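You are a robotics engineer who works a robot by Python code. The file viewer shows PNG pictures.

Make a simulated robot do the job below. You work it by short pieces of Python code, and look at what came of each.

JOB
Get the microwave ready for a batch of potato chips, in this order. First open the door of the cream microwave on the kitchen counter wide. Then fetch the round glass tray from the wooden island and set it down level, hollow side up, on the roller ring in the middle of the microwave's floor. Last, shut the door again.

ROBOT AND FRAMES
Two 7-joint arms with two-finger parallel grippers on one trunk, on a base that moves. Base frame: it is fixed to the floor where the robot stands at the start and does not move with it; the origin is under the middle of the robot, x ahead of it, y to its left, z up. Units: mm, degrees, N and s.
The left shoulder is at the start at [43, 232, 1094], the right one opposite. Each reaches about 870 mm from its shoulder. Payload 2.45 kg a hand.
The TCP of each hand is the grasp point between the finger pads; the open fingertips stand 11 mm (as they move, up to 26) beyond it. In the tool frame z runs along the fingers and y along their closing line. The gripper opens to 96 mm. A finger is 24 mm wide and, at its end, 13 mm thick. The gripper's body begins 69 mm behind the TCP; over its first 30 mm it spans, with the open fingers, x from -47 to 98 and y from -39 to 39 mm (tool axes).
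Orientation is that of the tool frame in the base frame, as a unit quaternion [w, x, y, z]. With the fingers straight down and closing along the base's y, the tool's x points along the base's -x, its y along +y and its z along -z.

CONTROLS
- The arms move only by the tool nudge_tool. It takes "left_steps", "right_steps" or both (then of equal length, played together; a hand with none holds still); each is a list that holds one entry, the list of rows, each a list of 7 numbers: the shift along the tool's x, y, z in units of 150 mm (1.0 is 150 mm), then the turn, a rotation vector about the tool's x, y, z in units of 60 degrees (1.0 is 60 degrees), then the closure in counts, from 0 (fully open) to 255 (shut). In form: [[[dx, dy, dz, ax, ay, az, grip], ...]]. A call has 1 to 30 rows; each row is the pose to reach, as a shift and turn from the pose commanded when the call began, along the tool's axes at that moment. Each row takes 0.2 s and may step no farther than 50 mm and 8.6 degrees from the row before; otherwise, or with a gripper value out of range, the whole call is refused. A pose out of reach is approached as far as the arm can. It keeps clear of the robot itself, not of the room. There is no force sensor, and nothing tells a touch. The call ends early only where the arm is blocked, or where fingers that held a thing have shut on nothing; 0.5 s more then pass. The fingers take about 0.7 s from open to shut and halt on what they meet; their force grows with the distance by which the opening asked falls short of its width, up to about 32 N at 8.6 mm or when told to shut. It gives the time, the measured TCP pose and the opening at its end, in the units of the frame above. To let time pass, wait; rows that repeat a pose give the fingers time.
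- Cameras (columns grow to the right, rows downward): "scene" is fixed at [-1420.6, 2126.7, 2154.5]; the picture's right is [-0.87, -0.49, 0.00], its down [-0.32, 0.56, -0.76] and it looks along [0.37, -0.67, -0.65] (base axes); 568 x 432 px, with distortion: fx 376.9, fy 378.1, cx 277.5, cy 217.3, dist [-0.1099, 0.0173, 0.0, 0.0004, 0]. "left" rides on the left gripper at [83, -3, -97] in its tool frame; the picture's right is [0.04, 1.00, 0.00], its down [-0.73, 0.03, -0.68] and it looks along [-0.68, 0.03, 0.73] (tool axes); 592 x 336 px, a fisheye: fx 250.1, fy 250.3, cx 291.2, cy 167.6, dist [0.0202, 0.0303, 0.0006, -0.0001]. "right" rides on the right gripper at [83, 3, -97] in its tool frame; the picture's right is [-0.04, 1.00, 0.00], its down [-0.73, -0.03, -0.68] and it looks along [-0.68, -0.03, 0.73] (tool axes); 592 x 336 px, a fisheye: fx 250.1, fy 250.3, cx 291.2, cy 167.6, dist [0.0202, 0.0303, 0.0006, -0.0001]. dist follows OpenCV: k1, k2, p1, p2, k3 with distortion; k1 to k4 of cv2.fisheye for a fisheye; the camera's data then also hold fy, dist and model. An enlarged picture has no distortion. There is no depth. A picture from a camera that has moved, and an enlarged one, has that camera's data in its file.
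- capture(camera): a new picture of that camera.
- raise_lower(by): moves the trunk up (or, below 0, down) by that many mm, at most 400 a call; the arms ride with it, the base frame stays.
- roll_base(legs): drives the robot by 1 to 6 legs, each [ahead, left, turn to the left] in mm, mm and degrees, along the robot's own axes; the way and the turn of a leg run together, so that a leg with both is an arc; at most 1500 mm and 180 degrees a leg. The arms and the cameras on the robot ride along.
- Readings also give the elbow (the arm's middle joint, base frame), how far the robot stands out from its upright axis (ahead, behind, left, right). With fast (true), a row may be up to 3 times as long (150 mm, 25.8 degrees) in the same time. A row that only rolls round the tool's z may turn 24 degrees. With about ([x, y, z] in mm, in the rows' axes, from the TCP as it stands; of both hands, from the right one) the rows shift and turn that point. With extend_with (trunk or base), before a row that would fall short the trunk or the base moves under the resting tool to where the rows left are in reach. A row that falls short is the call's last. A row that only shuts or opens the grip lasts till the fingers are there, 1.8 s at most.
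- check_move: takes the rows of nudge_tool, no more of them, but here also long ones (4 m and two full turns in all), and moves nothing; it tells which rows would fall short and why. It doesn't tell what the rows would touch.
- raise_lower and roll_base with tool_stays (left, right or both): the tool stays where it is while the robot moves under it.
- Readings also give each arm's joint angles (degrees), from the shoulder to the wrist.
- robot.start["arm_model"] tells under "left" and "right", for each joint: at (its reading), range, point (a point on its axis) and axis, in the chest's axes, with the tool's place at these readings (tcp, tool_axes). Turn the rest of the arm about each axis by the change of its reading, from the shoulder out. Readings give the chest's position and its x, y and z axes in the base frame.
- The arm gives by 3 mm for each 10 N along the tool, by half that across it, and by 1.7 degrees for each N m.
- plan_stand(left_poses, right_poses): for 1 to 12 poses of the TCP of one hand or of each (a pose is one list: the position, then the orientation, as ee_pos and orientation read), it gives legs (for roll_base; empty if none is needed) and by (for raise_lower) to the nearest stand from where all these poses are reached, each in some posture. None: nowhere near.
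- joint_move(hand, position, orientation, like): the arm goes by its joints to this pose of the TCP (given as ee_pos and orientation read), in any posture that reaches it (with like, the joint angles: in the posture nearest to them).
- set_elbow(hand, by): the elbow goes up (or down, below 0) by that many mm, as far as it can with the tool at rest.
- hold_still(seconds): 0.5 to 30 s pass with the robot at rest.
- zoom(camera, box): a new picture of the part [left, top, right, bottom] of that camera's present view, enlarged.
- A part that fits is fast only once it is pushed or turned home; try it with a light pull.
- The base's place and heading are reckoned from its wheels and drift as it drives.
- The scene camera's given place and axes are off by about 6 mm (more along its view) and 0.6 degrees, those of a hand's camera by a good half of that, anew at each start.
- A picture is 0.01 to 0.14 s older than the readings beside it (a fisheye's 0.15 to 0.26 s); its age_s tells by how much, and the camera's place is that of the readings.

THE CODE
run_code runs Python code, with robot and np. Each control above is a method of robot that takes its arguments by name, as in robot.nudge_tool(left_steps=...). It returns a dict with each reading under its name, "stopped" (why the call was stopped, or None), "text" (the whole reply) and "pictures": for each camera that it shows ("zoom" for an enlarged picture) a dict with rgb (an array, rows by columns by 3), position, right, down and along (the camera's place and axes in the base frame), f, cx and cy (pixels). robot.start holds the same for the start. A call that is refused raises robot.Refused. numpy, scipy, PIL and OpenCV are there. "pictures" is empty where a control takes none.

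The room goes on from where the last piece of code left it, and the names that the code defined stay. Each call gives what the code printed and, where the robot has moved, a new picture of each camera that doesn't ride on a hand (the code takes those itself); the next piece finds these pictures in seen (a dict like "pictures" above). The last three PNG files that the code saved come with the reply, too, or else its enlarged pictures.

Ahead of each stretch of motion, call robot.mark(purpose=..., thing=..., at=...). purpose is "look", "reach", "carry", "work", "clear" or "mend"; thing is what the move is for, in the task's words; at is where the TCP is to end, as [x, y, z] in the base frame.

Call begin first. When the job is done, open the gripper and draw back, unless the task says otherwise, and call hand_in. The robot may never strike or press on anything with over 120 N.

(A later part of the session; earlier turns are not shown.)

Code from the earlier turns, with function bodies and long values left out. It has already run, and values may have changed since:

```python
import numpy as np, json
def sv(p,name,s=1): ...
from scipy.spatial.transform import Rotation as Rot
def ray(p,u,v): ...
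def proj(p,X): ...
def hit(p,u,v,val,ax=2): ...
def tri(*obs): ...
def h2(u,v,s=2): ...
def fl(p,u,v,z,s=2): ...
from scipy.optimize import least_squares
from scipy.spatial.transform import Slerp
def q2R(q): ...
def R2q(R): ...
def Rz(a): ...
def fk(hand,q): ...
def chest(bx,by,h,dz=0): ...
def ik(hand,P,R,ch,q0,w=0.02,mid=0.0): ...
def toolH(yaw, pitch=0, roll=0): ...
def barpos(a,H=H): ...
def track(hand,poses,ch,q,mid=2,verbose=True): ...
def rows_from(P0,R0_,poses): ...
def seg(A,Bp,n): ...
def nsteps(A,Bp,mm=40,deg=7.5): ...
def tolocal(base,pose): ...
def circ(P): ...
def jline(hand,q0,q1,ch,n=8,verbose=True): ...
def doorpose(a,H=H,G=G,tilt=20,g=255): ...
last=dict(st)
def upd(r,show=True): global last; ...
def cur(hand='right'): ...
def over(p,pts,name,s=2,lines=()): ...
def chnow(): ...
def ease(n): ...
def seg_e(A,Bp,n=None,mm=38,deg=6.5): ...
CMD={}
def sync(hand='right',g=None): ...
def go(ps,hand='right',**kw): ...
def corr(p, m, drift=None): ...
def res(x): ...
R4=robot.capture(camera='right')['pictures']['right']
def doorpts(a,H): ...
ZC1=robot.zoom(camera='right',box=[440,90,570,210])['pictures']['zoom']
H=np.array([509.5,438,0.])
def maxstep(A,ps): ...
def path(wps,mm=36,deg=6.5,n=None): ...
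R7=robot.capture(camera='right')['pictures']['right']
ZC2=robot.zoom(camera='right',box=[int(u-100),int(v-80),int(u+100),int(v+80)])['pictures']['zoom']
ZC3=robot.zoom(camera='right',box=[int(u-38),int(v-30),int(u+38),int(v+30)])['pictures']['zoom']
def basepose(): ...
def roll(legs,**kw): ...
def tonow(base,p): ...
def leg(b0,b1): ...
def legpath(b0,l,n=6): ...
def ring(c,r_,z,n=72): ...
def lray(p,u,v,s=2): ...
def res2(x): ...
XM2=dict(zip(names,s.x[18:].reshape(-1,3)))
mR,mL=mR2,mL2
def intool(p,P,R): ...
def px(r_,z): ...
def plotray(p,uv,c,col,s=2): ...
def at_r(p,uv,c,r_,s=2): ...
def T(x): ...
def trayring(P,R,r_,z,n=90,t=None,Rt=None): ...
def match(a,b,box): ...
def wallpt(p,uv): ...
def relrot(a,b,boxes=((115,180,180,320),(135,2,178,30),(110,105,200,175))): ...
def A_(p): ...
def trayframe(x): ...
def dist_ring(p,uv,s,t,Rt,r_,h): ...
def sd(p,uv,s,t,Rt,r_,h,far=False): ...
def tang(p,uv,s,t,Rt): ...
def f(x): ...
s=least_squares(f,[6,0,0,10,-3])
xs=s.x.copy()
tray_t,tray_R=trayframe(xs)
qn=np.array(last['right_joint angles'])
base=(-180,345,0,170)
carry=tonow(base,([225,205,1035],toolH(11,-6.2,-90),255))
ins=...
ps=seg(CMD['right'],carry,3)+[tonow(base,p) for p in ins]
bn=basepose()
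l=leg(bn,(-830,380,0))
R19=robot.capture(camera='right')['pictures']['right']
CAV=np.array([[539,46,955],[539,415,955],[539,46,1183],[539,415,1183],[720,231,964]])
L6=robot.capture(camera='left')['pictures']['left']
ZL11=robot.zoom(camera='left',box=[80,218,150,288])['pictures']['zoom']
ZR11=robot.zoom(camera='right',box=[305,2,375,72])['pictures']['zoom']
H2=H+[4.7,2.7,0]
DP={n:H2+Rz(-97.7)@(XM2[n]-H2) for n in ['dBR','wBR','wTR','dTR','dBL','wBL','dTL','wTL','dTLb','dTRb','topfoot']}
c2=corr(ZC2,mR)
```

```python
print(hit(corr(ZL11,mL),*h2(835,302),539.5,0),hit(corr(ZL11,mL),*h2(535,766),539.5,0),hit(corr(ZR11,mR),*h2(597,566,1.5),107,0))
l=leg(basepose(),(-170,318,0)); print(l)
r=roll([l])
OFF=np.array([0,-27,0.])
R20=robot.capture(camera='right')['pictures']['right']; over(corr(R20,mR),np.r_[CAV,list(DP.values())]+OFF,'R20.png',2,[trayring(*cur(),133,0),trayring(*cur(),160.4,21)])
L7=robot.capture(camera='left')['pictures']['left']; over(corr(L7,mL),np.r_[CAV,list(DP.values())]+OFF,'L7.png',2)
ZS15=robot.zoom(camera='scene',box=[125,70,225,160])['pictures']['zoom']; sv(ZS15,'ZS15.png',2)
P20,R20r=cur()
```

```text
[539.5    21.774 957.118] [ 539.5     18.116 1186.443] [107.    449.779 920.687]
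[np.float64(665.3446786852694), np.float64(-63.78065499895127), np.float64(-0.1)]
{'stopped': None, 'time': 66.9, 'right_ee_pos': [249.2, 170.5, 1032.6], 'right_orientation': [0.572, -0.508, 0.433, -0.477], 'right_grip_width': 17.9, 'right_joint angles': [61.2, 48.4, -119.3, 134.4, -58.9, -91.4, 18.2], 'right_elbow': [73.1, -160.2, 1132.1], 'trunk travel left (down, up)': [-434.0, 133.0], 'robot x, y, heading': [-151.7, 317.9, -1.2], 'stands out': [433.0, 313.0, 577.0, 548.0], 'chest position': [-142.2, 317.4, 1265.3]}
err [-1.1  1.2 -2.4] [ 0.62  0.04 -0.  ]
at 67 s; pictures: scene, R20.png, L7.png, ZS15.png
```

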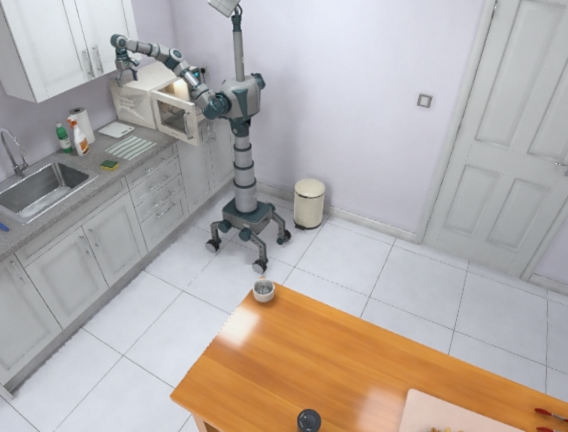

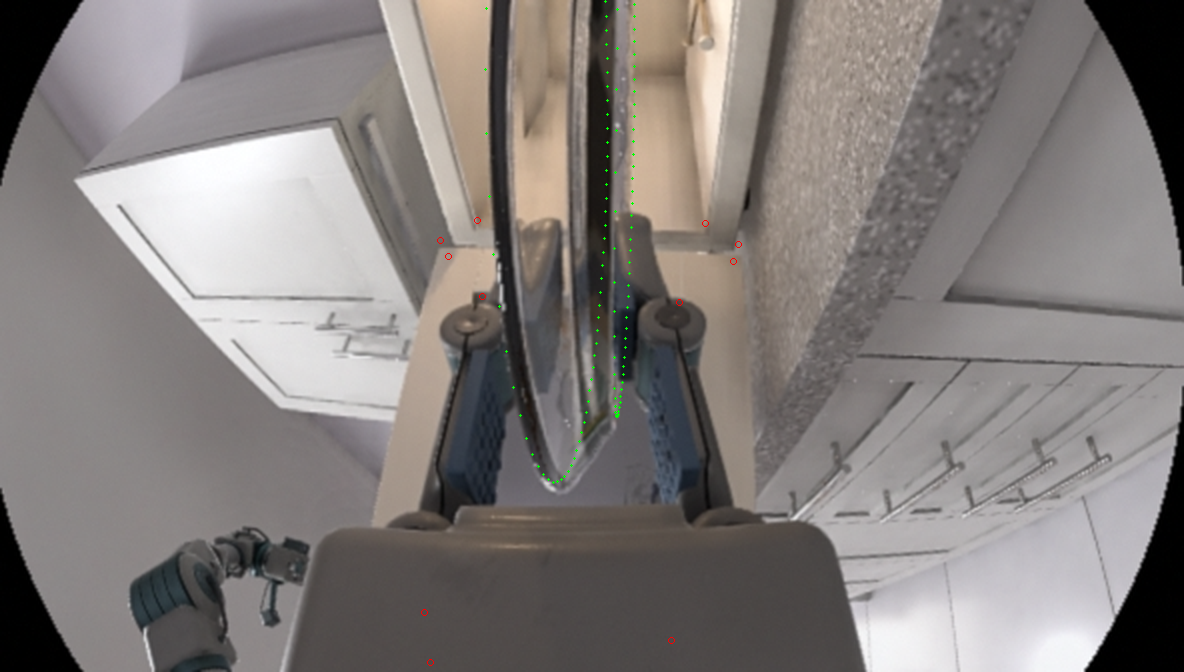

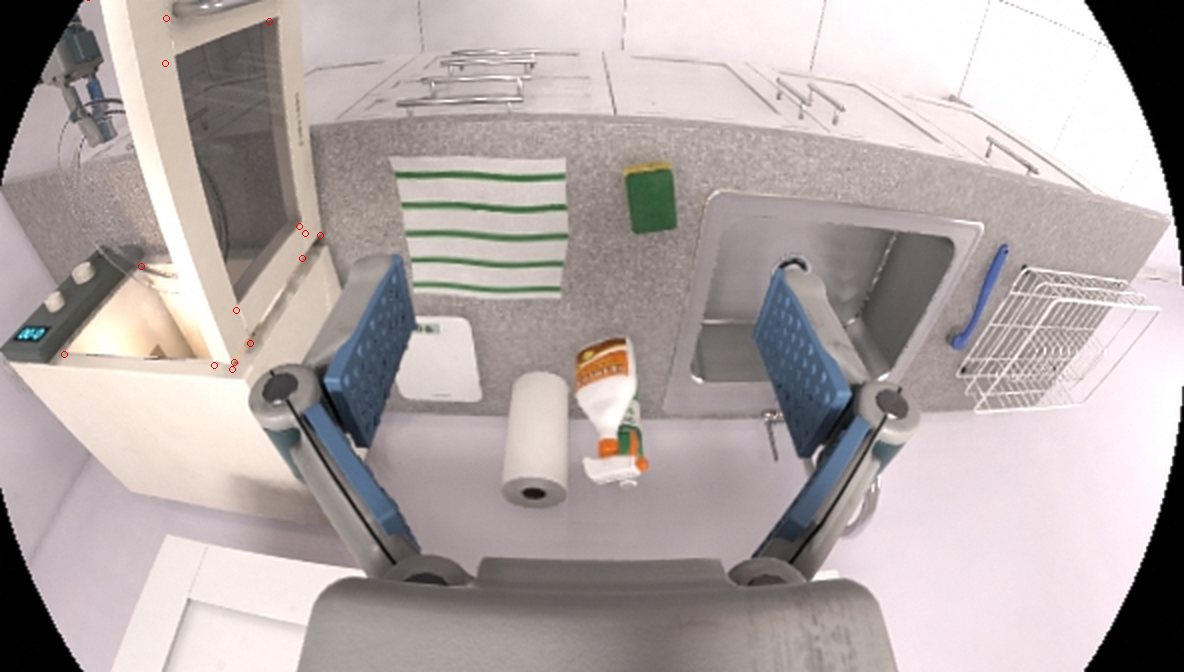

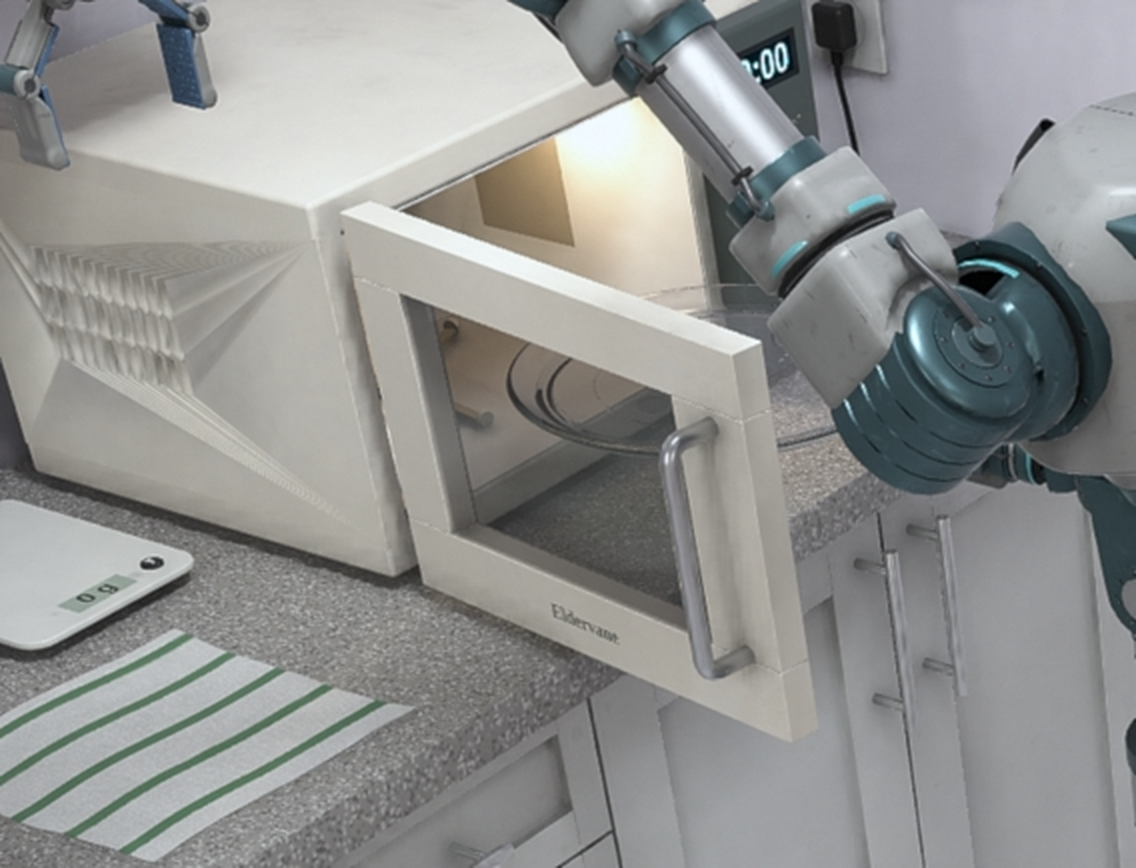

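```python
ZR20=robot.zoom(camera='right',box=[300,2,400,135])['pictures']['zoom']; sv(ZR20,'ZR20.png',2)
ZL20=robot.zoom(camera='left',box=[25,105,130,200])['pictures']['zoom']; sv(ZL20,'ZL20.png',2)
ZL21=robot.zoom(camera='left',box=[100,70,210,195])['pictures']['zoom']; sv(ZL21,'ZL21.png',2)
```

```text
at 67 s; pictures: ZR20.png, ZL20.png, ZL21.png
```

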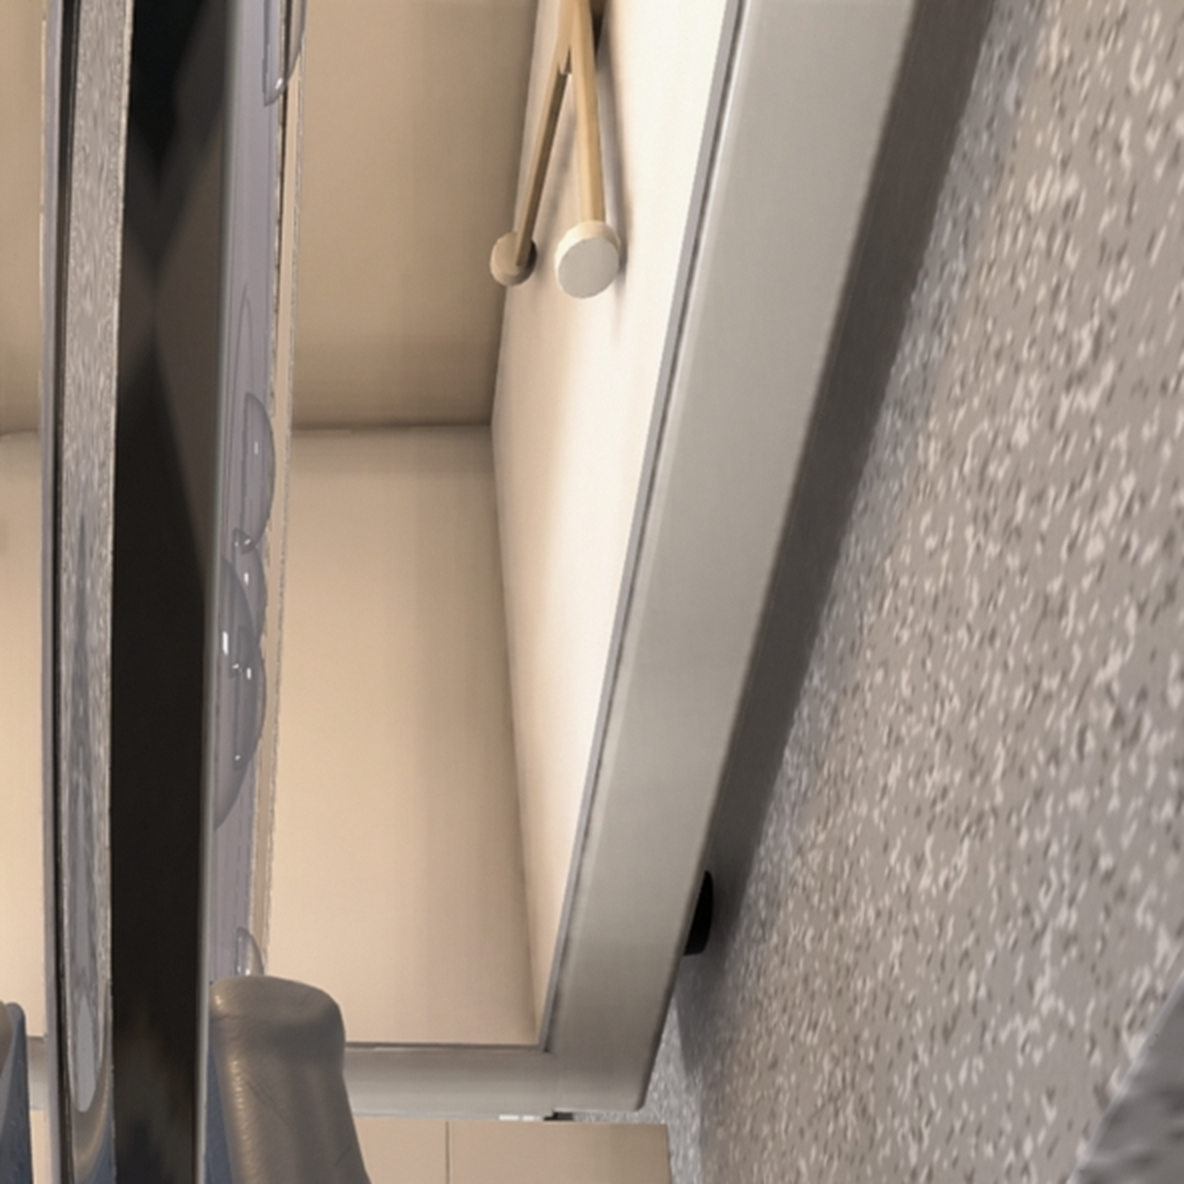

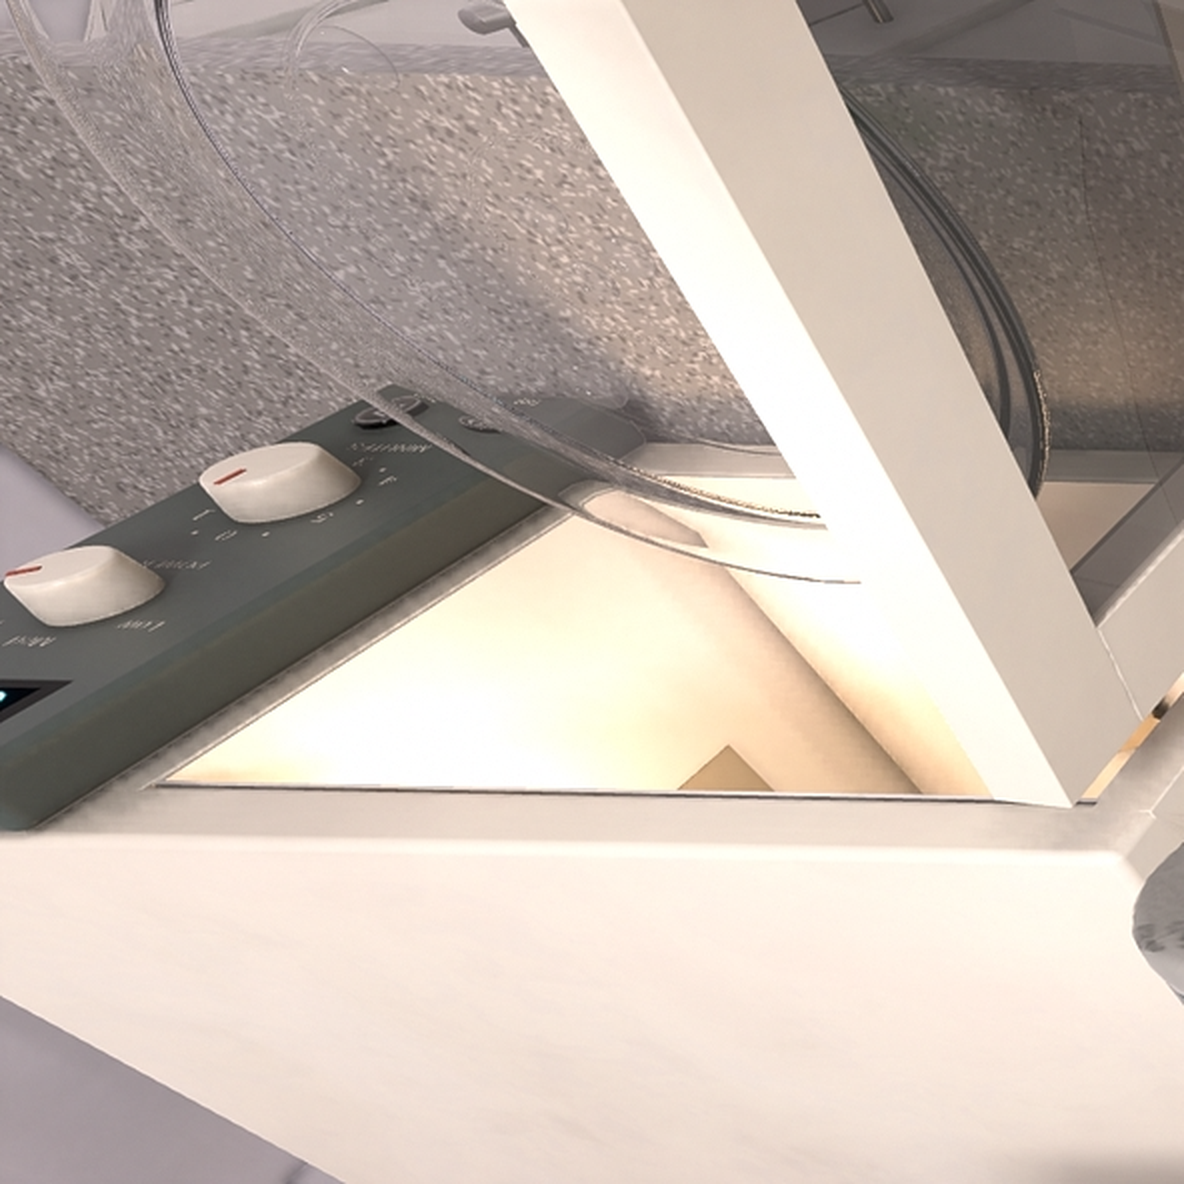

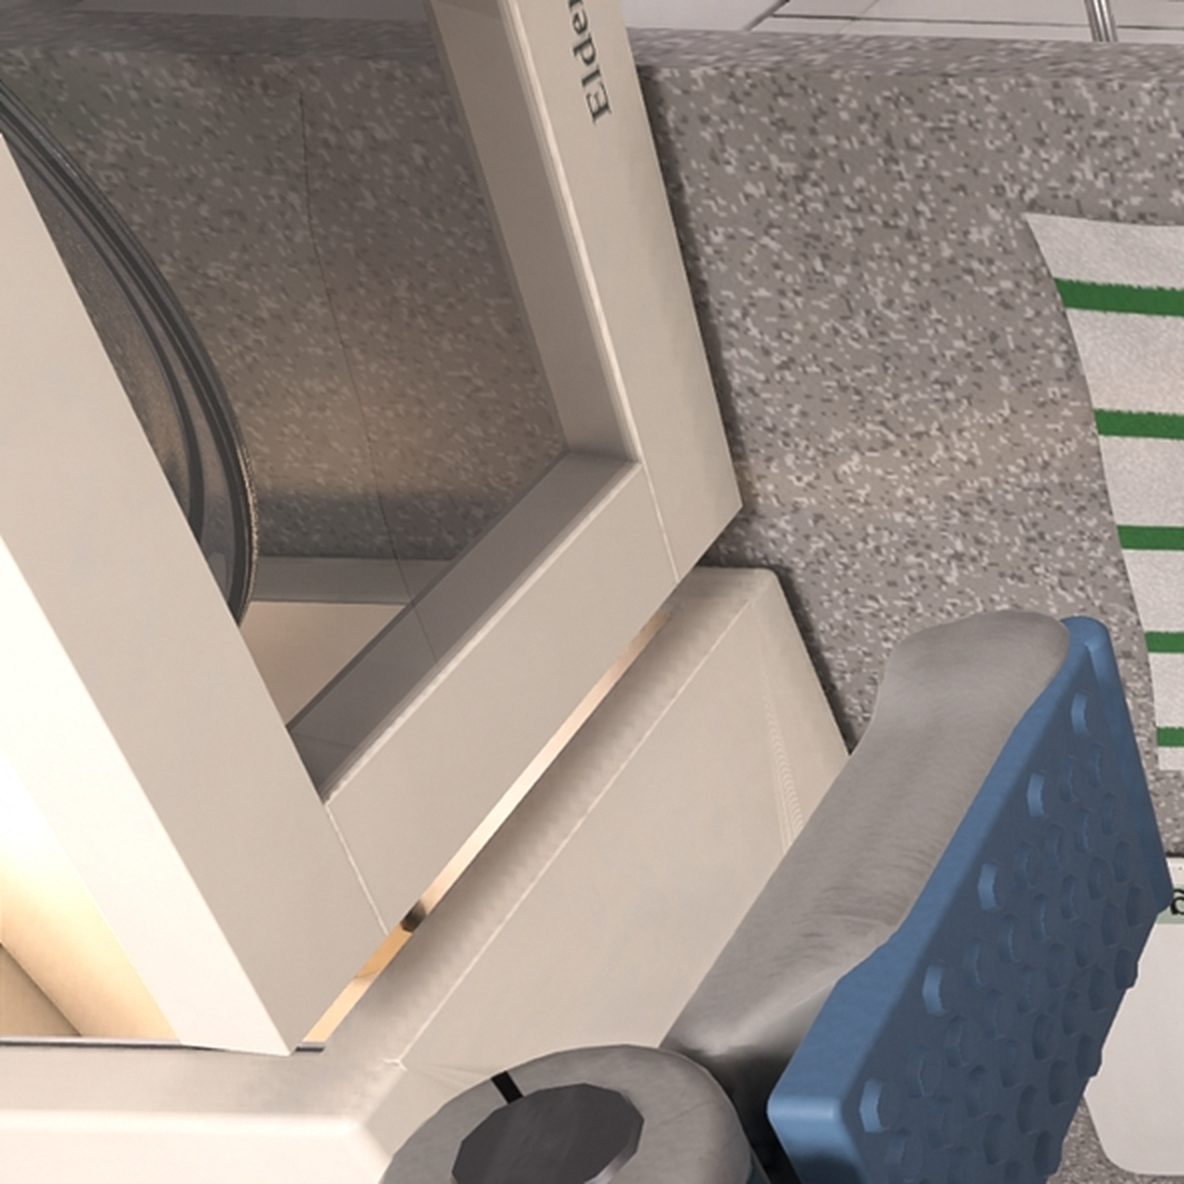

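```python
V={
'R7':('R',1,[(ZC2,2,dict(FR=(161,360),FL=(992,322),TR=(76,866),TL=(1079,835),BR=(354,671),BL=(894,651),m1=(242,621),m2=(296,692),oT=(1109,899),oB=(991,214))),
             (ZC3,2,dict(r0o=(634,202),hub=(567,516),r1i=(84,621),r2i=(989,657))),(R7,2,dict(red=(327,300)))]),
'R5':('R',1,[(ZC1,2,dict(r0o=(530,489),hub=(768,507),FR=(44,714),BR=(695,688),m1=(343,812),m2=(536,804)))]),
'R4':('R',1,[(R4,2,dict(r0o=(876,246),dBL=(1070,79)))]),
'L6':('L',3,[(ZL11,2,dict(FR=(835,302),TR=(535,766),BR=(1108,595),m1=(887,542),m2=(969,620),red=(516,408)))]),
'R20':('R',4,[(ZR20,2,dict(FL=(533,1043),BL=(492,426),r0o=(586,267),r2i=(512,257),oB=(667,1124))),(R20,2,dict(oT=(440,249)))]),
'L7':('L',4,[(ZL20,2,dict(TR=(165,780),red=(230,477),m1=(728,745),dTL=(1071,807),oT=(993,799))),(ZL21,2,dict(dBL=(742,505),dTL=(291,1055),towel=(1026,213)))]),
}
def model(g):
    xf,xb,yR,yL,zf,zt,cx,cy,a0,ro,zr,mx1,mx2,mz,ox,oy,hx,hy=g
    M=dict(FR=[xf,yR,zf],FL=[xf,yL,zf],TR=[xf,yR,zt],TL=[xf,yL,zt],BR=[xb,yR,zf],BL=[xb,yL,zf],m1=[mx1,yR+1,mz],m2=[mx2,yR+1,mz],
           oT=[ox,oy,1215],oB=[ox,oy,926],dTL=[hx,hy,1215],dBL=[hx,hy,926],red=XM2['red'],towel=XM2['towel'],hub=[cx,cy,zr+1.5])
    for i in range(3):
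        a=np.radians(a0+120*i); e=np.array([np.cos(a),np.sin(a),0])
        M['r%do'%i]=np.array([cx,cy,zr])+ro*e; M['r%di'%i]=np.array([cx,cy,zr])+(ro-6.5)*e
    return {k:np.array(v_,float) for k,v_ in M.items()}
g0_=np.array([539.5,903,47,415,956,1185,721,231,170,115,963,672,770,1025,510,414,514,442.])
def place(X,d): return Rz(d[2])@(np.array(X)-[720,231,0])+[720+d[0],231+d[1],0]
def bundle(V,verbose=True):
    vs=list(V); LR={}
    for n in vs:
        p=corr(V[n][2][0][0],mR if V[n][0]=='R' else mL)
        LR[n]=(p['position'],A_(p),[(k,lray(q,*uv,s_),0.004 if 'model' in q else 0.0015) for q,s_,dd in V[n][2] for k,uv in dd.items()])
    def f(x,lab=False):
        M=model(x[:18]); D={1:x[18:21],3:x[21:24],4:x[24:27]}; out=[]; labs=[]
        for i,n in enumerate(vs):
            e=x[27+6*i:33+6*i]; o,A,L=LR[n]; o=o+e[3:]; A=Rot.from_rotvec(np.radians(e[:3])).as_matrix()@A
            for k,l_,sg in L:
                d=A@l_; w=place(M[k],D[V[n][1]])-o; r_=(d/np.linalg.norm(d)-w/np.linalg.norm(w))/sg; out+=list(r_); labs.append((n,k,round(float(np.linalg.norm(r_)),1)))
            out+=list(e[:3]/.35)+list(e[3:]/2.0)
        out+=list(D[1]/[1,1,.4])+list((D[3]-[0,-27,0])/[20,20,2])+[(x[10]-x[4]-7)/.7,(x[16]-514)/2,(x[17]-442)/2]
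        return labs if lab else np.array(out)
    s=least_squares(f,np.r_[g0_,0,0,0,0,-27,0,0,-25,0,np.zeros(6*len(vs))],loss='soft_l1')
    if verbose:
        print(dict(zip('xf xb yR yL zf zt cx cy a0 ro zr'.split(),s.x[:11].round(1).tolist())),'stands',s.x[18:27].round(2))
        print({n:s.x[27+6*i:33+6*i].round(2).tolist() for i,n in enumerate(vs)}); print([l_ for l_ in f(s.x,True) if l_[2]>2])
    return s.x
xb_=bundle(V); M4={k:place(v_,xb_[24:27]) for k,v_ in model(xb_[:18]).items()}
print({k:v_.round(1).tolist() for k,v_ in M4.items()})
print('tray centre now',P20+R20r@tray_t,(R20r@tray_R)[:,2])
```

```text
{'xf': 541.8, 'xb': 901.5, 'yR': 48.3, 'yL': 415.1, 'zf': 957.3, 'zt': 1184.5, 'cx': 721.5, 'cy': 231.6, 'a0': 170.3, 'ro': 115.4, 'zr': 964.3} stands [ -0.32  -0.34   0.36  -6.11 -25.88  -0.17  -6.94 -22.21  -0.42]
{'R7': [-0.09, 0.04, -0.17, 4.18, 1.36, -0.72], 'R5': [0.08, 0.17, 0.31, -0.9, 0.22, 0.32], 'R4': [-0.17, -0.0, 0.05, 0.25, -0.04, -0.4], 'L6': [-0.02, 0.18, 0.02, 0.06, -0.01, -0.12], 'R20': [0.06, -0.19, -0.27, 0.49, 0.2, 0.67], 'L7': [-0.06, 0.06, 0.02, -0.49, -0.2, -0.12]}
[]
{'FR': [533.5, 27.4, 957.3], 'FL': [536.2, 394.2, 957.3], 'TR': [533.5, 27.4, 1184.5], 'TL': [536.2, 394.2, 1184.5], 'BR': [893.2, 24.8, 957.3], 'BL': [895.9, 391.6, 957.3], 'm1': [669.8, 27.4, 1022.6], 'm2': [769.5, 26.7, 1022.6], 'oT': [503.2, 391.9, 1215.0], 'oB': [503.2, 391.9, 926.0], 'dTL': [507.2, 420.6, 1215.0], 'dBL': [507.2, 420.6, 926.0], 'red': [486.2, -51.7, 1038.9], 'towel': [396.7, 554.4, 911.8], 'hub': [714.6, 209.3, 965.8], 'r0o': [600.9, 229.6, 964.3], 'r0i': [607.3, 228.5, 964.3], 'r1o': [753.9, 100.8, 964.3], 'r1i': [751.6, 106.9, 964.3], 'r2o': [788.9, 297.6, 964.3], 'r2i': [784.8, 292.7, 964.3]}
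tray centre now [ 377.451  193.382 1023.044] [ 0.001 -0.013  1.   ]
at 67 s; pictures: none, as the robot has not moved
```

```python
def trayR(yaw,tilt,tdir=-10): return Rot.from_rotvec(np.radians(tilt)*(Rz(tdir)@[0,1,0])).as_matrix()@Rz(yaw)
def tool_for(C,Rt): 
    R=Rt@tray_R.T; return np.array(C)-R@tray_t,R
ERR=np.array([-1,1,-2.])
Pt,Rt_=tool_for([714.6,209.3,1000],trayR(11,4.2)); print(Pt,Rt_[:,2])
A=CMD['right']
wps=[A,(np.array([340,Pt[1]-2,1033]),tool_for([0,0,0],trayR(10.5,1.2))[1],255),(Pt-ERR,Rt_,255)]
ps=path(wps,mm=26); print(len(ps),robot.check_move(right_steps=rows_from(*A[:2],ps))['text'])
robot.mark(purpose='carry',thing='glass tray',at=[float(Pt[0]),float(Pt[1]),991])
r=go(ps)
P21,R21r=cur(); print('tray centre',P21+R21r@tray_t,(R21r@tray_R)[:,2])
R21=robot.capture(camera='right')['pictures']['right']; over(corr(R21,mR),list(M4.values()),'R21.png',2,[trayring(*cur(),133,0),trayring(*cur(),160.4,21)])
ZR21=robot.zoom(camera='right',box=[270,2,430,182])['pictures']['zoom']; over(corr(ZR21,mR),list(M4.values()),'ZR21.png',2)
ZS16=robot.zoom(camera='scene',box=[145,75,205,130])['pictures']['zoom']; sv(ZS16,'ZS16.png',2)
```

```text
[ 587.859  183.719 1018.589] [0.981 0.189 0.04 ]
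14 every row is in reach
{'stopped': None, 'time': 71.0, 'right_ee_pos': [586.7, 186.5, 1021.7], 'right_orientation': [0.565, -0.528, 0.447, -0.45], 'right_grip_width': 17.9, 'right_joint angles': [75.0, 25.6, -108.3, 71.8, -40.5, -47.6, 44.5], 'right_elbow': [171.9, -43.4, 1169.3], "right joints allow a turn about the tool's z of": [330.0, -240.0], 'trunk travel left (down, up)': [-434.0, 133.0], 'robot x, y, heading': [-151.7, 317.9, -1.2], 'stands out': [768.0, 313.0, 578.0, 433.0], 'chest position': [-140.3, 317.9, 1263.0]}
err [-2.2  3.8  1.1] [ 0.39 -0.13  0.34] pics []
tray centre [ 713.327  212.957 1003.566] [ 0.07  -0.019  0.997]
at 71 s; pictures: scene, R21.png, ZR21.png, ZS16.png
```

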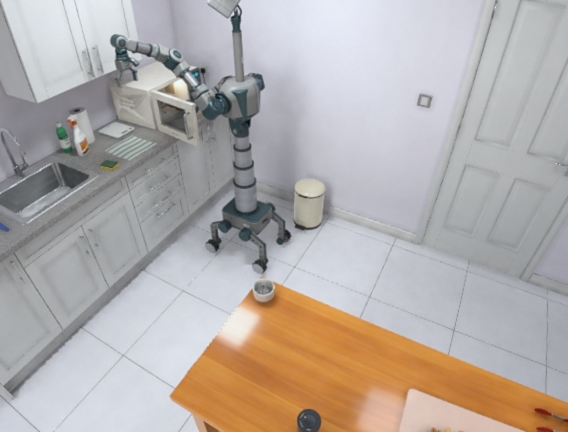

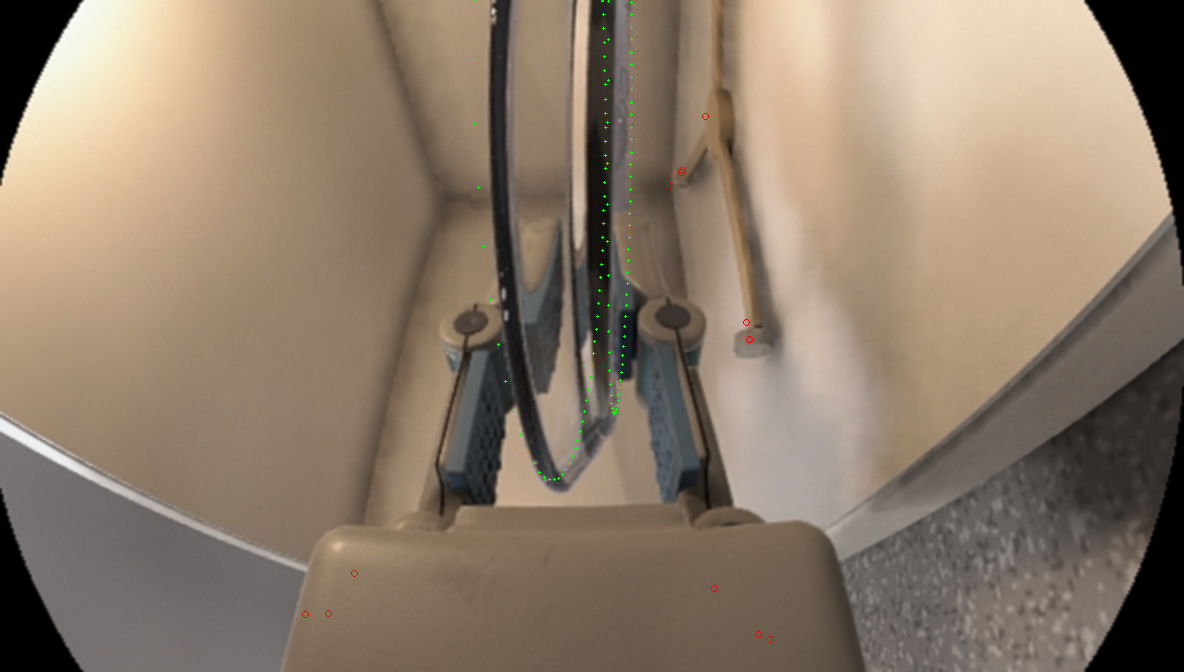

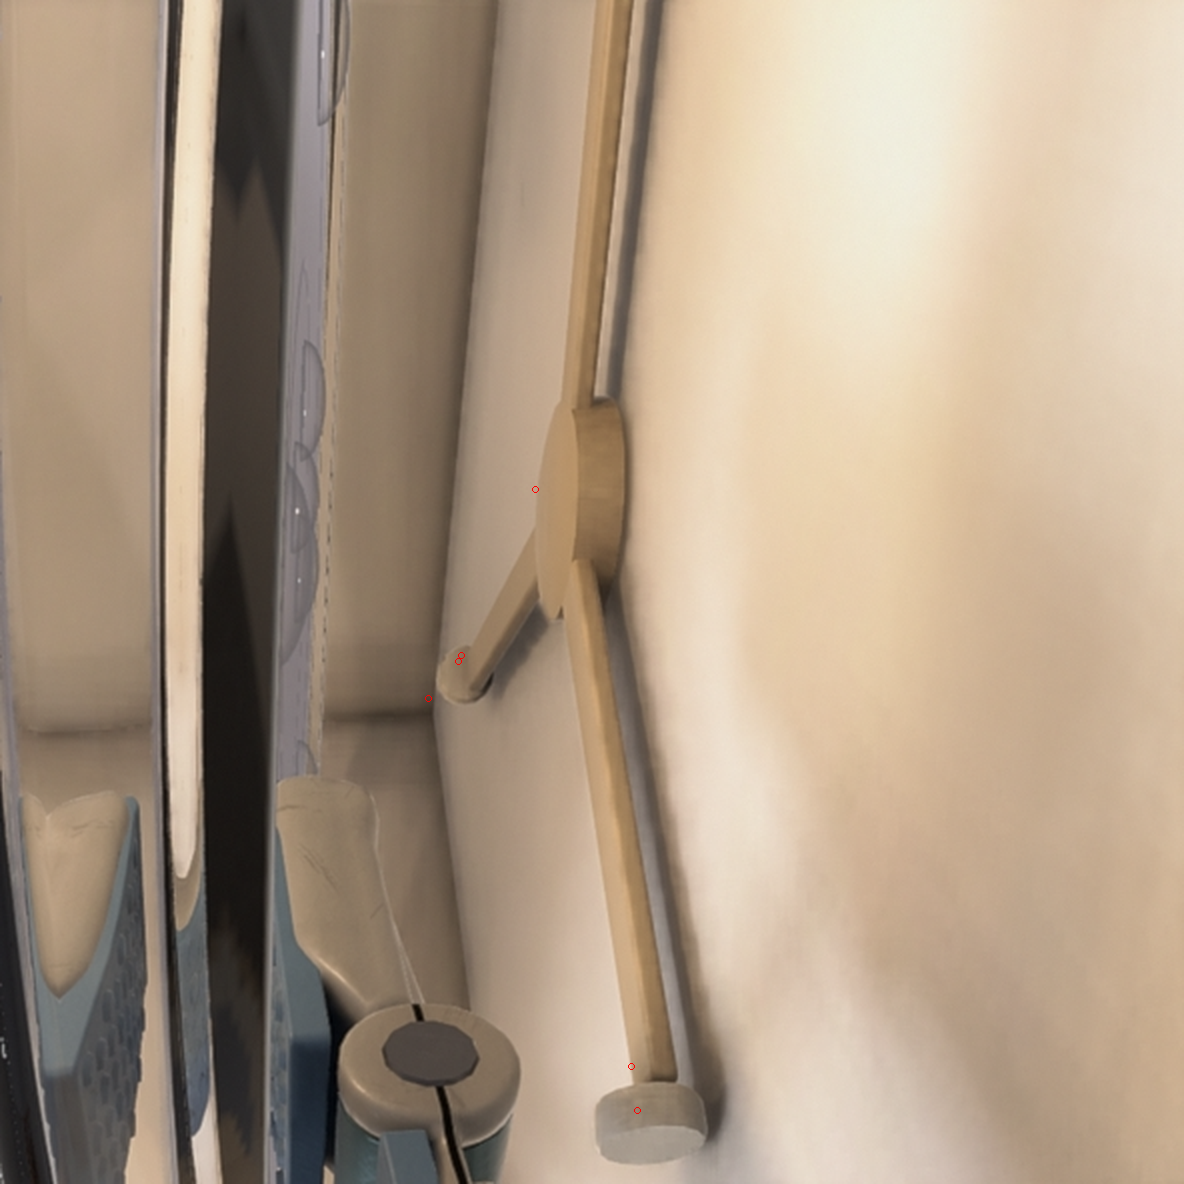

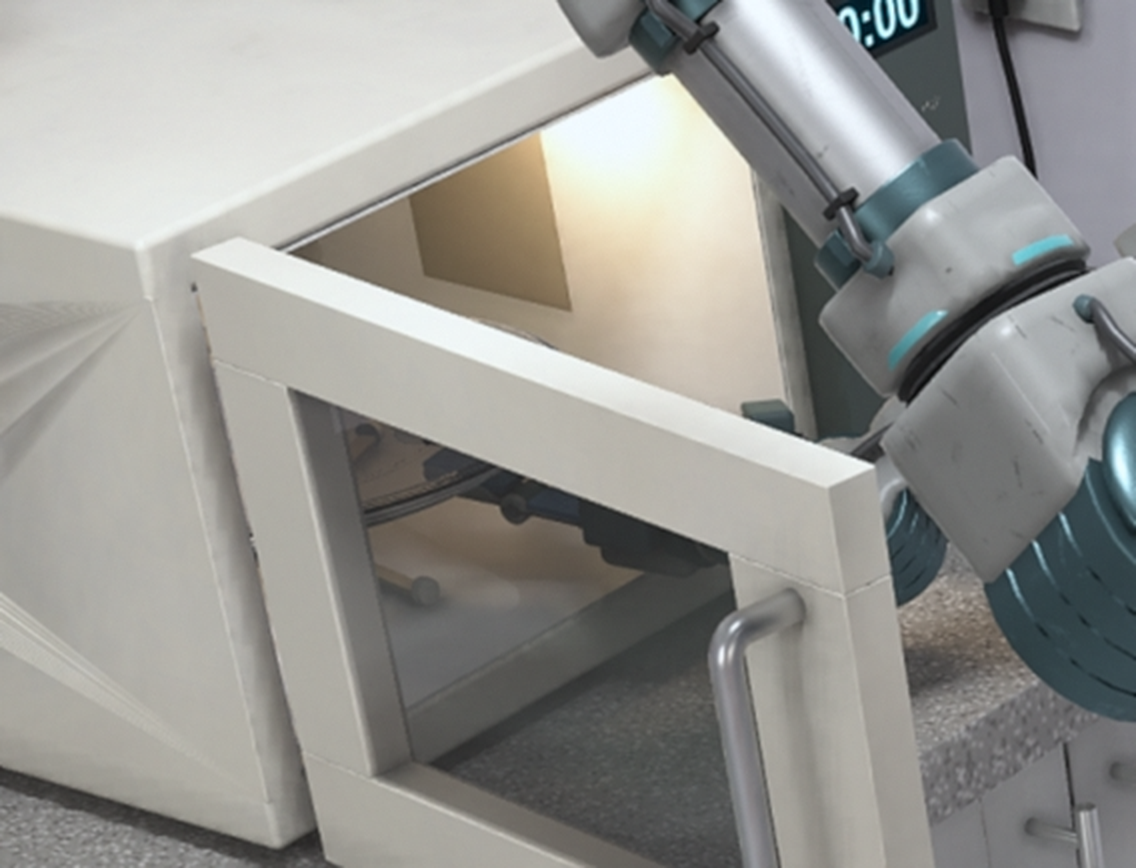

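```python
V['R21']=('R',4,[(ZR21,2,dict(hub=(557,510),r0o=(652,1144),r2i=(466,672),BL=(433,711)))])
xb_=bundle(V); M4={k:place(v_,xb_[24:27]) for k,v_ in model(xb_[:18]).items()}
print({k:v_.round(1).tolist() for k,v_ in M4.items()})
e=xb_[-6:]; Rfix=Rot.from_rotvec(np.radians(e[:3])).as_matrix(); co=corr(R21,mR)['position']
Ptrue=co+e[3:]+Rfix@(P21-co); Rtrue=Rfix@R21r
print('TCP by picture',Ptrue,'tray centre',Ptrue+Rtrue@tray_t,(Rtrue@tray_R)[:,2],'cmd',CMD['right'][0])
c21=corr(R21,mR)
print('sill',[hit(c21,*h2(*uv),M4['FL'][2]).round(1) for uv in [(1170,213),(1000,400),(830,523)]],'top',[hit(c21,*h2(*uv),M4['TL'][2]).round(1) for uv in [(5,415),(150,502),(300,560)]])
# hub geometry
z21=corr(ZR21,mR); print([hit(z21,*h2(*uv),M4['hub'][2]).round(1) for uv in [(566,402),(555,618),(578,510),(536,510)]])
```

```text
{'xf': 541.4, 'xb': 900.1, 'yR': 48.7, 'yL': 415.2, 'zf': 957.3, 'zt': 1184.4, 'cx': 720.5, 'cy': 231.8, 'a0': 170.3, 'ro': 115.4, 'zr': 964.4} stands [ -0.32  -0.35   0.37  -6.9  -25.5   -0.14  -8.7  -22.24  -0.42]
{'R7': [-0.08, 0.08, -0.16, 4.25, 1.44, -0.5], 'R5': [0.06, 0.2, 0.3, -0.9, 0.13, 0.18], 'R4': [-0.16, 0.02, 0.05, 0.24, 0.01, -0.5], 'L6': [-0.03, 0.2, 0.02, 0.07, -0.01, -0.11], 'R20': [0.07, -0.18, -0.2, -0.24, 0.5, 0.55], 'L7': [-0.06, 0.13, -0.03, -1.02, -0.21, -0.1], 'R21': [-0.34, -0.18, -0.11, 1.4, -0.28, 1.83]}
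[('R21', 'hub', 3.7)]
{'FR': [531.4, 27.7, 957.3], 'FL': [534.0, 394.2, 957.3], 'TR': [531.4, 27.7, 1184.4], 'TL': [534.0, 394.2, 1184.4], 'BR': [890.0, 25.1, 957.3], 'BL': [892.7, 391.6, 957.3], 'm1': [667.3, 27.8, 1022.5], 'm2': [766.8, 27.0, 1022.5], 'oT': [501.5, 392.0, 1215.0], 'oB': [501.5, 392.0, 926.0], 'dTL': [505.5, 420.7, 1215.0], 'dBL': [505.5, 420.7, 926.0], 'red': [484.5, -51.7, 1038.9], 'towel': [394.9, 554.4, 911.8], 'hub': [711.8, 209.6, 965.9], 'r0o': [598.1, 229.8, 964.4], 'r0i': [604.5, 228.7, 964.4], 'r1o': [751.1, 101.0, 964.4], 'r1i': [748.9, 107.1, 964.4], 'r2o': [786.1, 297.9, 964.4], 'r2i': [781.9, 292.9, 964.4]}
TCP by picture [ 588.247  186.143 1023.202] tray centre [ 714.979  212.255 1005.307] [ 0.067 -0.013  0.998] cmd [ 588.859  182.719 1020.589]
sill [array([528.8, 106.3, 957.3]), array([527.8, 139.2, 957.3]), array([529.9, 208.4, 957.3])] top [array([ 531. ,  158.1, 1184.4]), array([ 528.7,  223.5, 1184.4]), array([ 531.7,  331.3, 1184.4])]
[array([701. , 188. , 965.9]), array([685.4, 213.9, 965.9]), array([682.2, 194. , 965.9]), array([711.7, 211.2, 965.9])]
at 71 s; pictures: none, as the robot has not moved
```

```python
A=CMD['right']
Rdn=tool_for([0,0,0],trayR(11,5.2))[1]
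Pdn=np.array([587.8,180.3,989.3])
ps=[(A[0]+(Pdn-A[0])*t,Slerp([0,1],Rot.from_matrix([A[1],Rdn]))(t).as_matrix(),255) for t in (.18,.45,.7,.87,.96,1)]
r=go(ps)
P22,R22r=cur(); print('tray centre',P22+R22r@tray_t,(R22r@tray_R)[:,2])
R22=robot.capture(camera='right')['pictures']['right']; over(corr(R22,mR),list(M4.values()),'R22.png',2,[trayring(*cur(),133,0),trayring(*cur(),160.4,21)])
ZR22=robot.zoom(camera='right',box=[270,2,430,182])['pictures']['zoom']; over(corr(ZR22,mR),list(M4.values()),'ZR22.png',2)
ZS17=robot.zoom(camera='scene',box=[150,90,205,135])['pictures']['zoom']; sv(ZS17,'ZS17.png',2)
```

```text
{'stopped': None, 'time': 72.4, 'right_ee_pos': [587.6, 183.0, 988.2], 'right_orientation': [0.562, -0.53, 0.449, -0.449], 'right_grip_width': 17.9, 'right_joint angles': [71.5, 24.1, -108.1, 67.0, -44.8, -47.0, 48.3], 'right_elbow': [168.9, -33.9, 1146.3], "right joints allow a turn about the tool's z of": [350.0, -240.0], 'trunk travel left (down, up)': [-434.0, 133.0], 'robot x, y, heading': [-151.7, 317.9, -1.2], 'stands out': [767.0, 313.0, 579.0, 424.0], 'chest position': [-140.7, 318.1, 1263.0]}
err [-0.2  2.7 -1.1] [ 0.06 -0.66  0.23] pics []
tray centre [714.131 209.166 969.008] [ 0.078 -0.017  0.997]
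at 72 s; pictures: scene, R22.png, ZR22.png, ZS17.png
```

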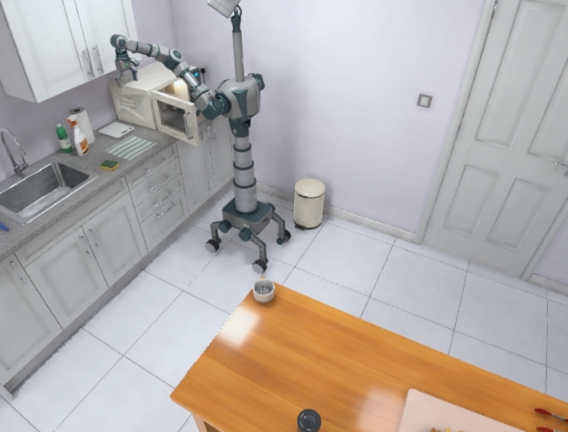

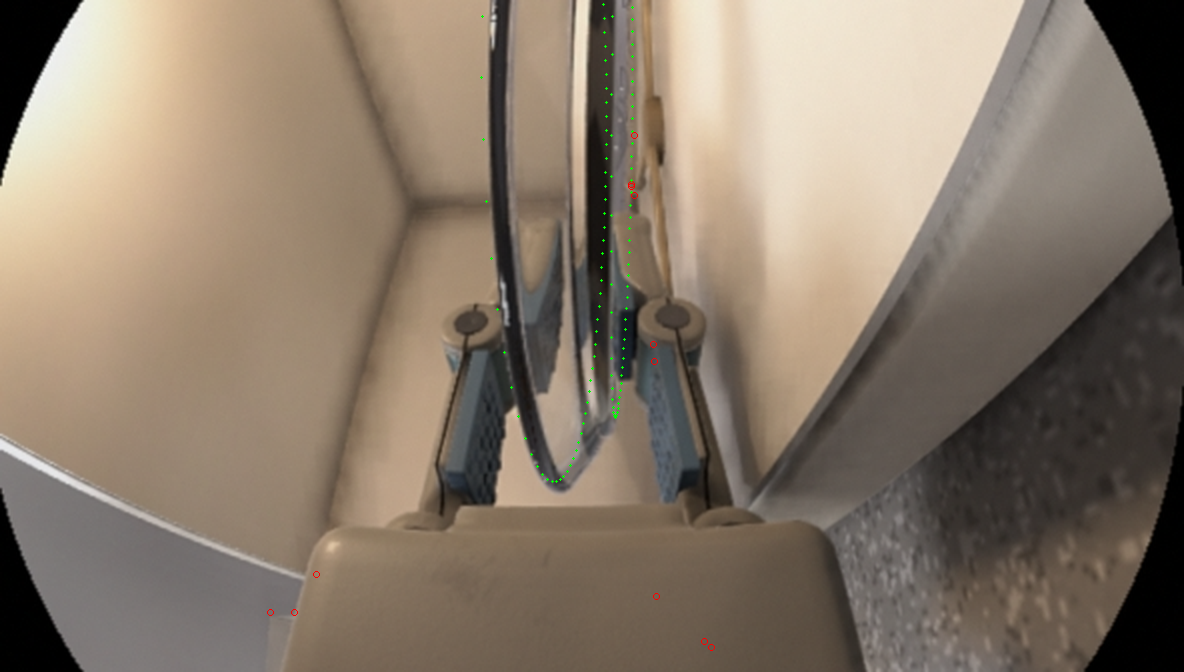

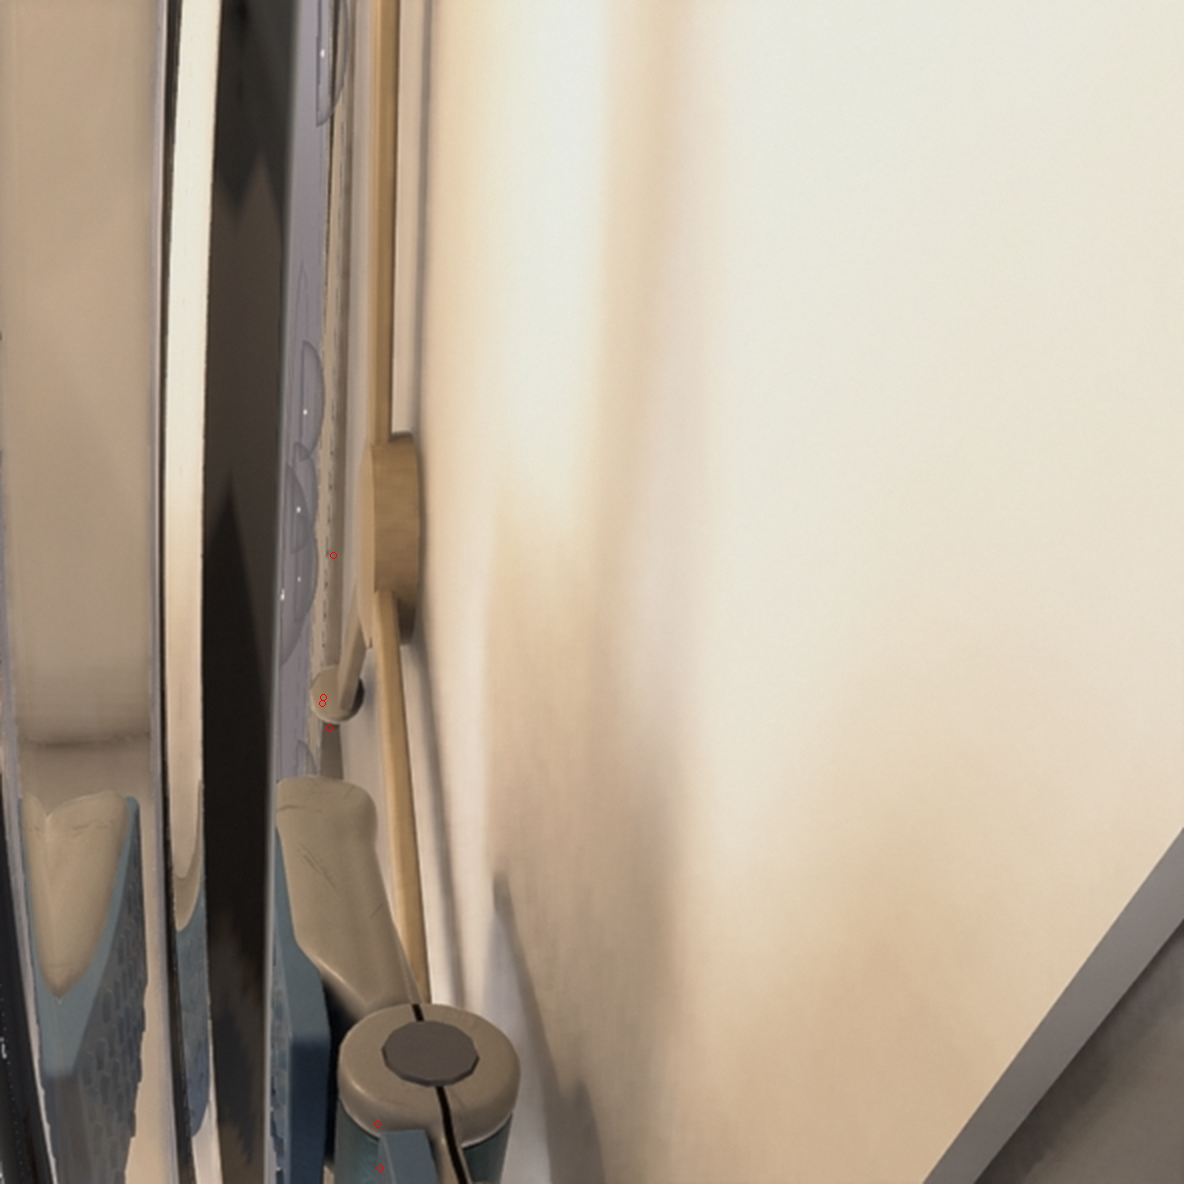

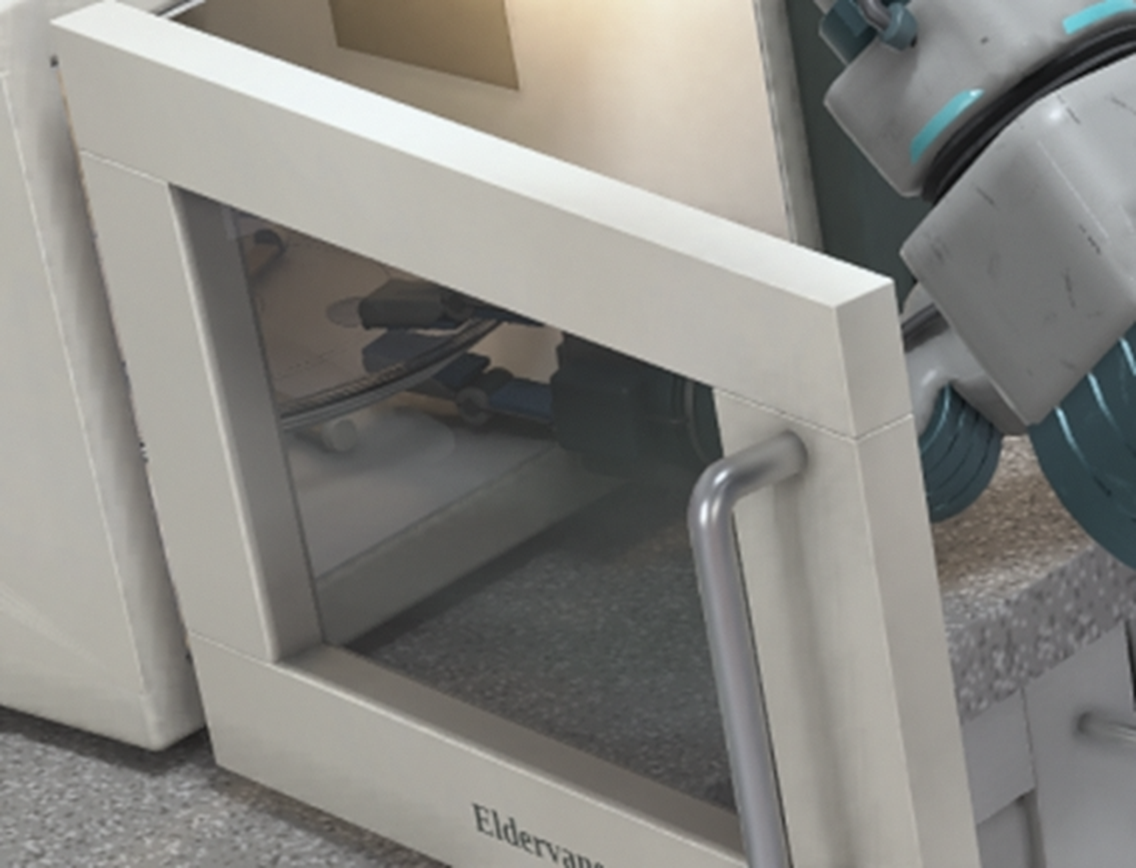

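```python
def fing_pts(w):
    zk=-86+np.sqrt(65**2-(w+14-20.5)**2)
    return dict(foot=np.array([0,w,zk+17]),tipb=np.array([0,w+13,zk+45]),midb=np.array([0,w+16,zk+38]),kn=np.array([0,w+23,zk]))
def lowest(R,w): return min((R@v_)[2] for k,v_ in fing_pts(w).items() if k!='foot')
A=CMD['right']; F0=A[0]+A[1]@fing_pts(9)['foot']; zlow=A[0][2]+lowest(A[1],9); print(F0,zlow)
Rrel=toolH(11,12,-90); sl=Slerp([0,1],Rot.from_matrix([A[1],Rrel]))
ws=[10.5,12.5,14.5,16.5,18,19,19]; ts=[0.03,.15,.35,.58,.8,.95,1]; ps=[]
for i,(w,t) in enumerate(zip(ws,ts)):
    R=sl(t).as_matrix(); P=F0-R@fing_pts(w)['foot']; P[2]=zlow-lowest(R,w)
    wl=([9.5]+ws)[i]; ps.append((P,R,255*(1-2*wl/96))); print(P.round(1),round(ps[-1][2]))
robot.mark(purpose='clear',thing='glass tray',at=[535,172,992])
r=go(ps)
R23=robot.capture(camera='right')['pictures']['right']; over(corr(R23,mR),list(M4.values()),'R23.png',2,[ring(M4['hub'],133,966),ring(M4['hub'],160.4,987)])
ZR23=robot.zoom(camera='right',box=[230,40,410,240])['pictures']['zoom']; over(corr(ZR23,mR),list(M4.values()),'ZR23.png',2)
ZS18=robot.zoom(camera='scene',box=[150,90,205,135])['pictures']['zoom']; sv(ZS18,'ZS18.png',2)
```

```text
[583.981 179.84  980.212] 956.8313122510366
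[587.9 180.3 990.7] 205
[588.4 180.4 992.1] 199
[589.3 180.6 993. ] 189
[590.5 180.9 993.7] 178
[591.7 181.2 993.7] 167
[592.7 181.5 994.3] 159
[592.9 181.6 994.3] 154
{'stopped': None, 'time': 74.3, 'right_ee_pos': [591.4, 185.8, 993.5], 'right_orientation': [-0.488, 0.598, -0.495, 0.399], 'right_grip_width': 38.8, 'right_joint angles': [79.1, 25.5, -111.1, 72.2, -20.2, -38.3, 31.1], 'right_elbow': [178.8, -42.8, 1189.5], "right joints allow a turn about the tool's z of": [310.0, -230.0], 'trunk travel left (down, up)': [-434.0, 133.0], 'robot x, y, heading': [-151.7, 317.9, -1.2], 'stands out': [777.0, 313.0, 578.0, 434.0], 'chest position': [-141.9, 318.1, 1262.8]}
err [-1.5  4.2 -0.8] [ 0.36 -0.09  0.04] pics []
at 74 s; pictures: scene, R23.png, ZR23.png, ZS18.png
```

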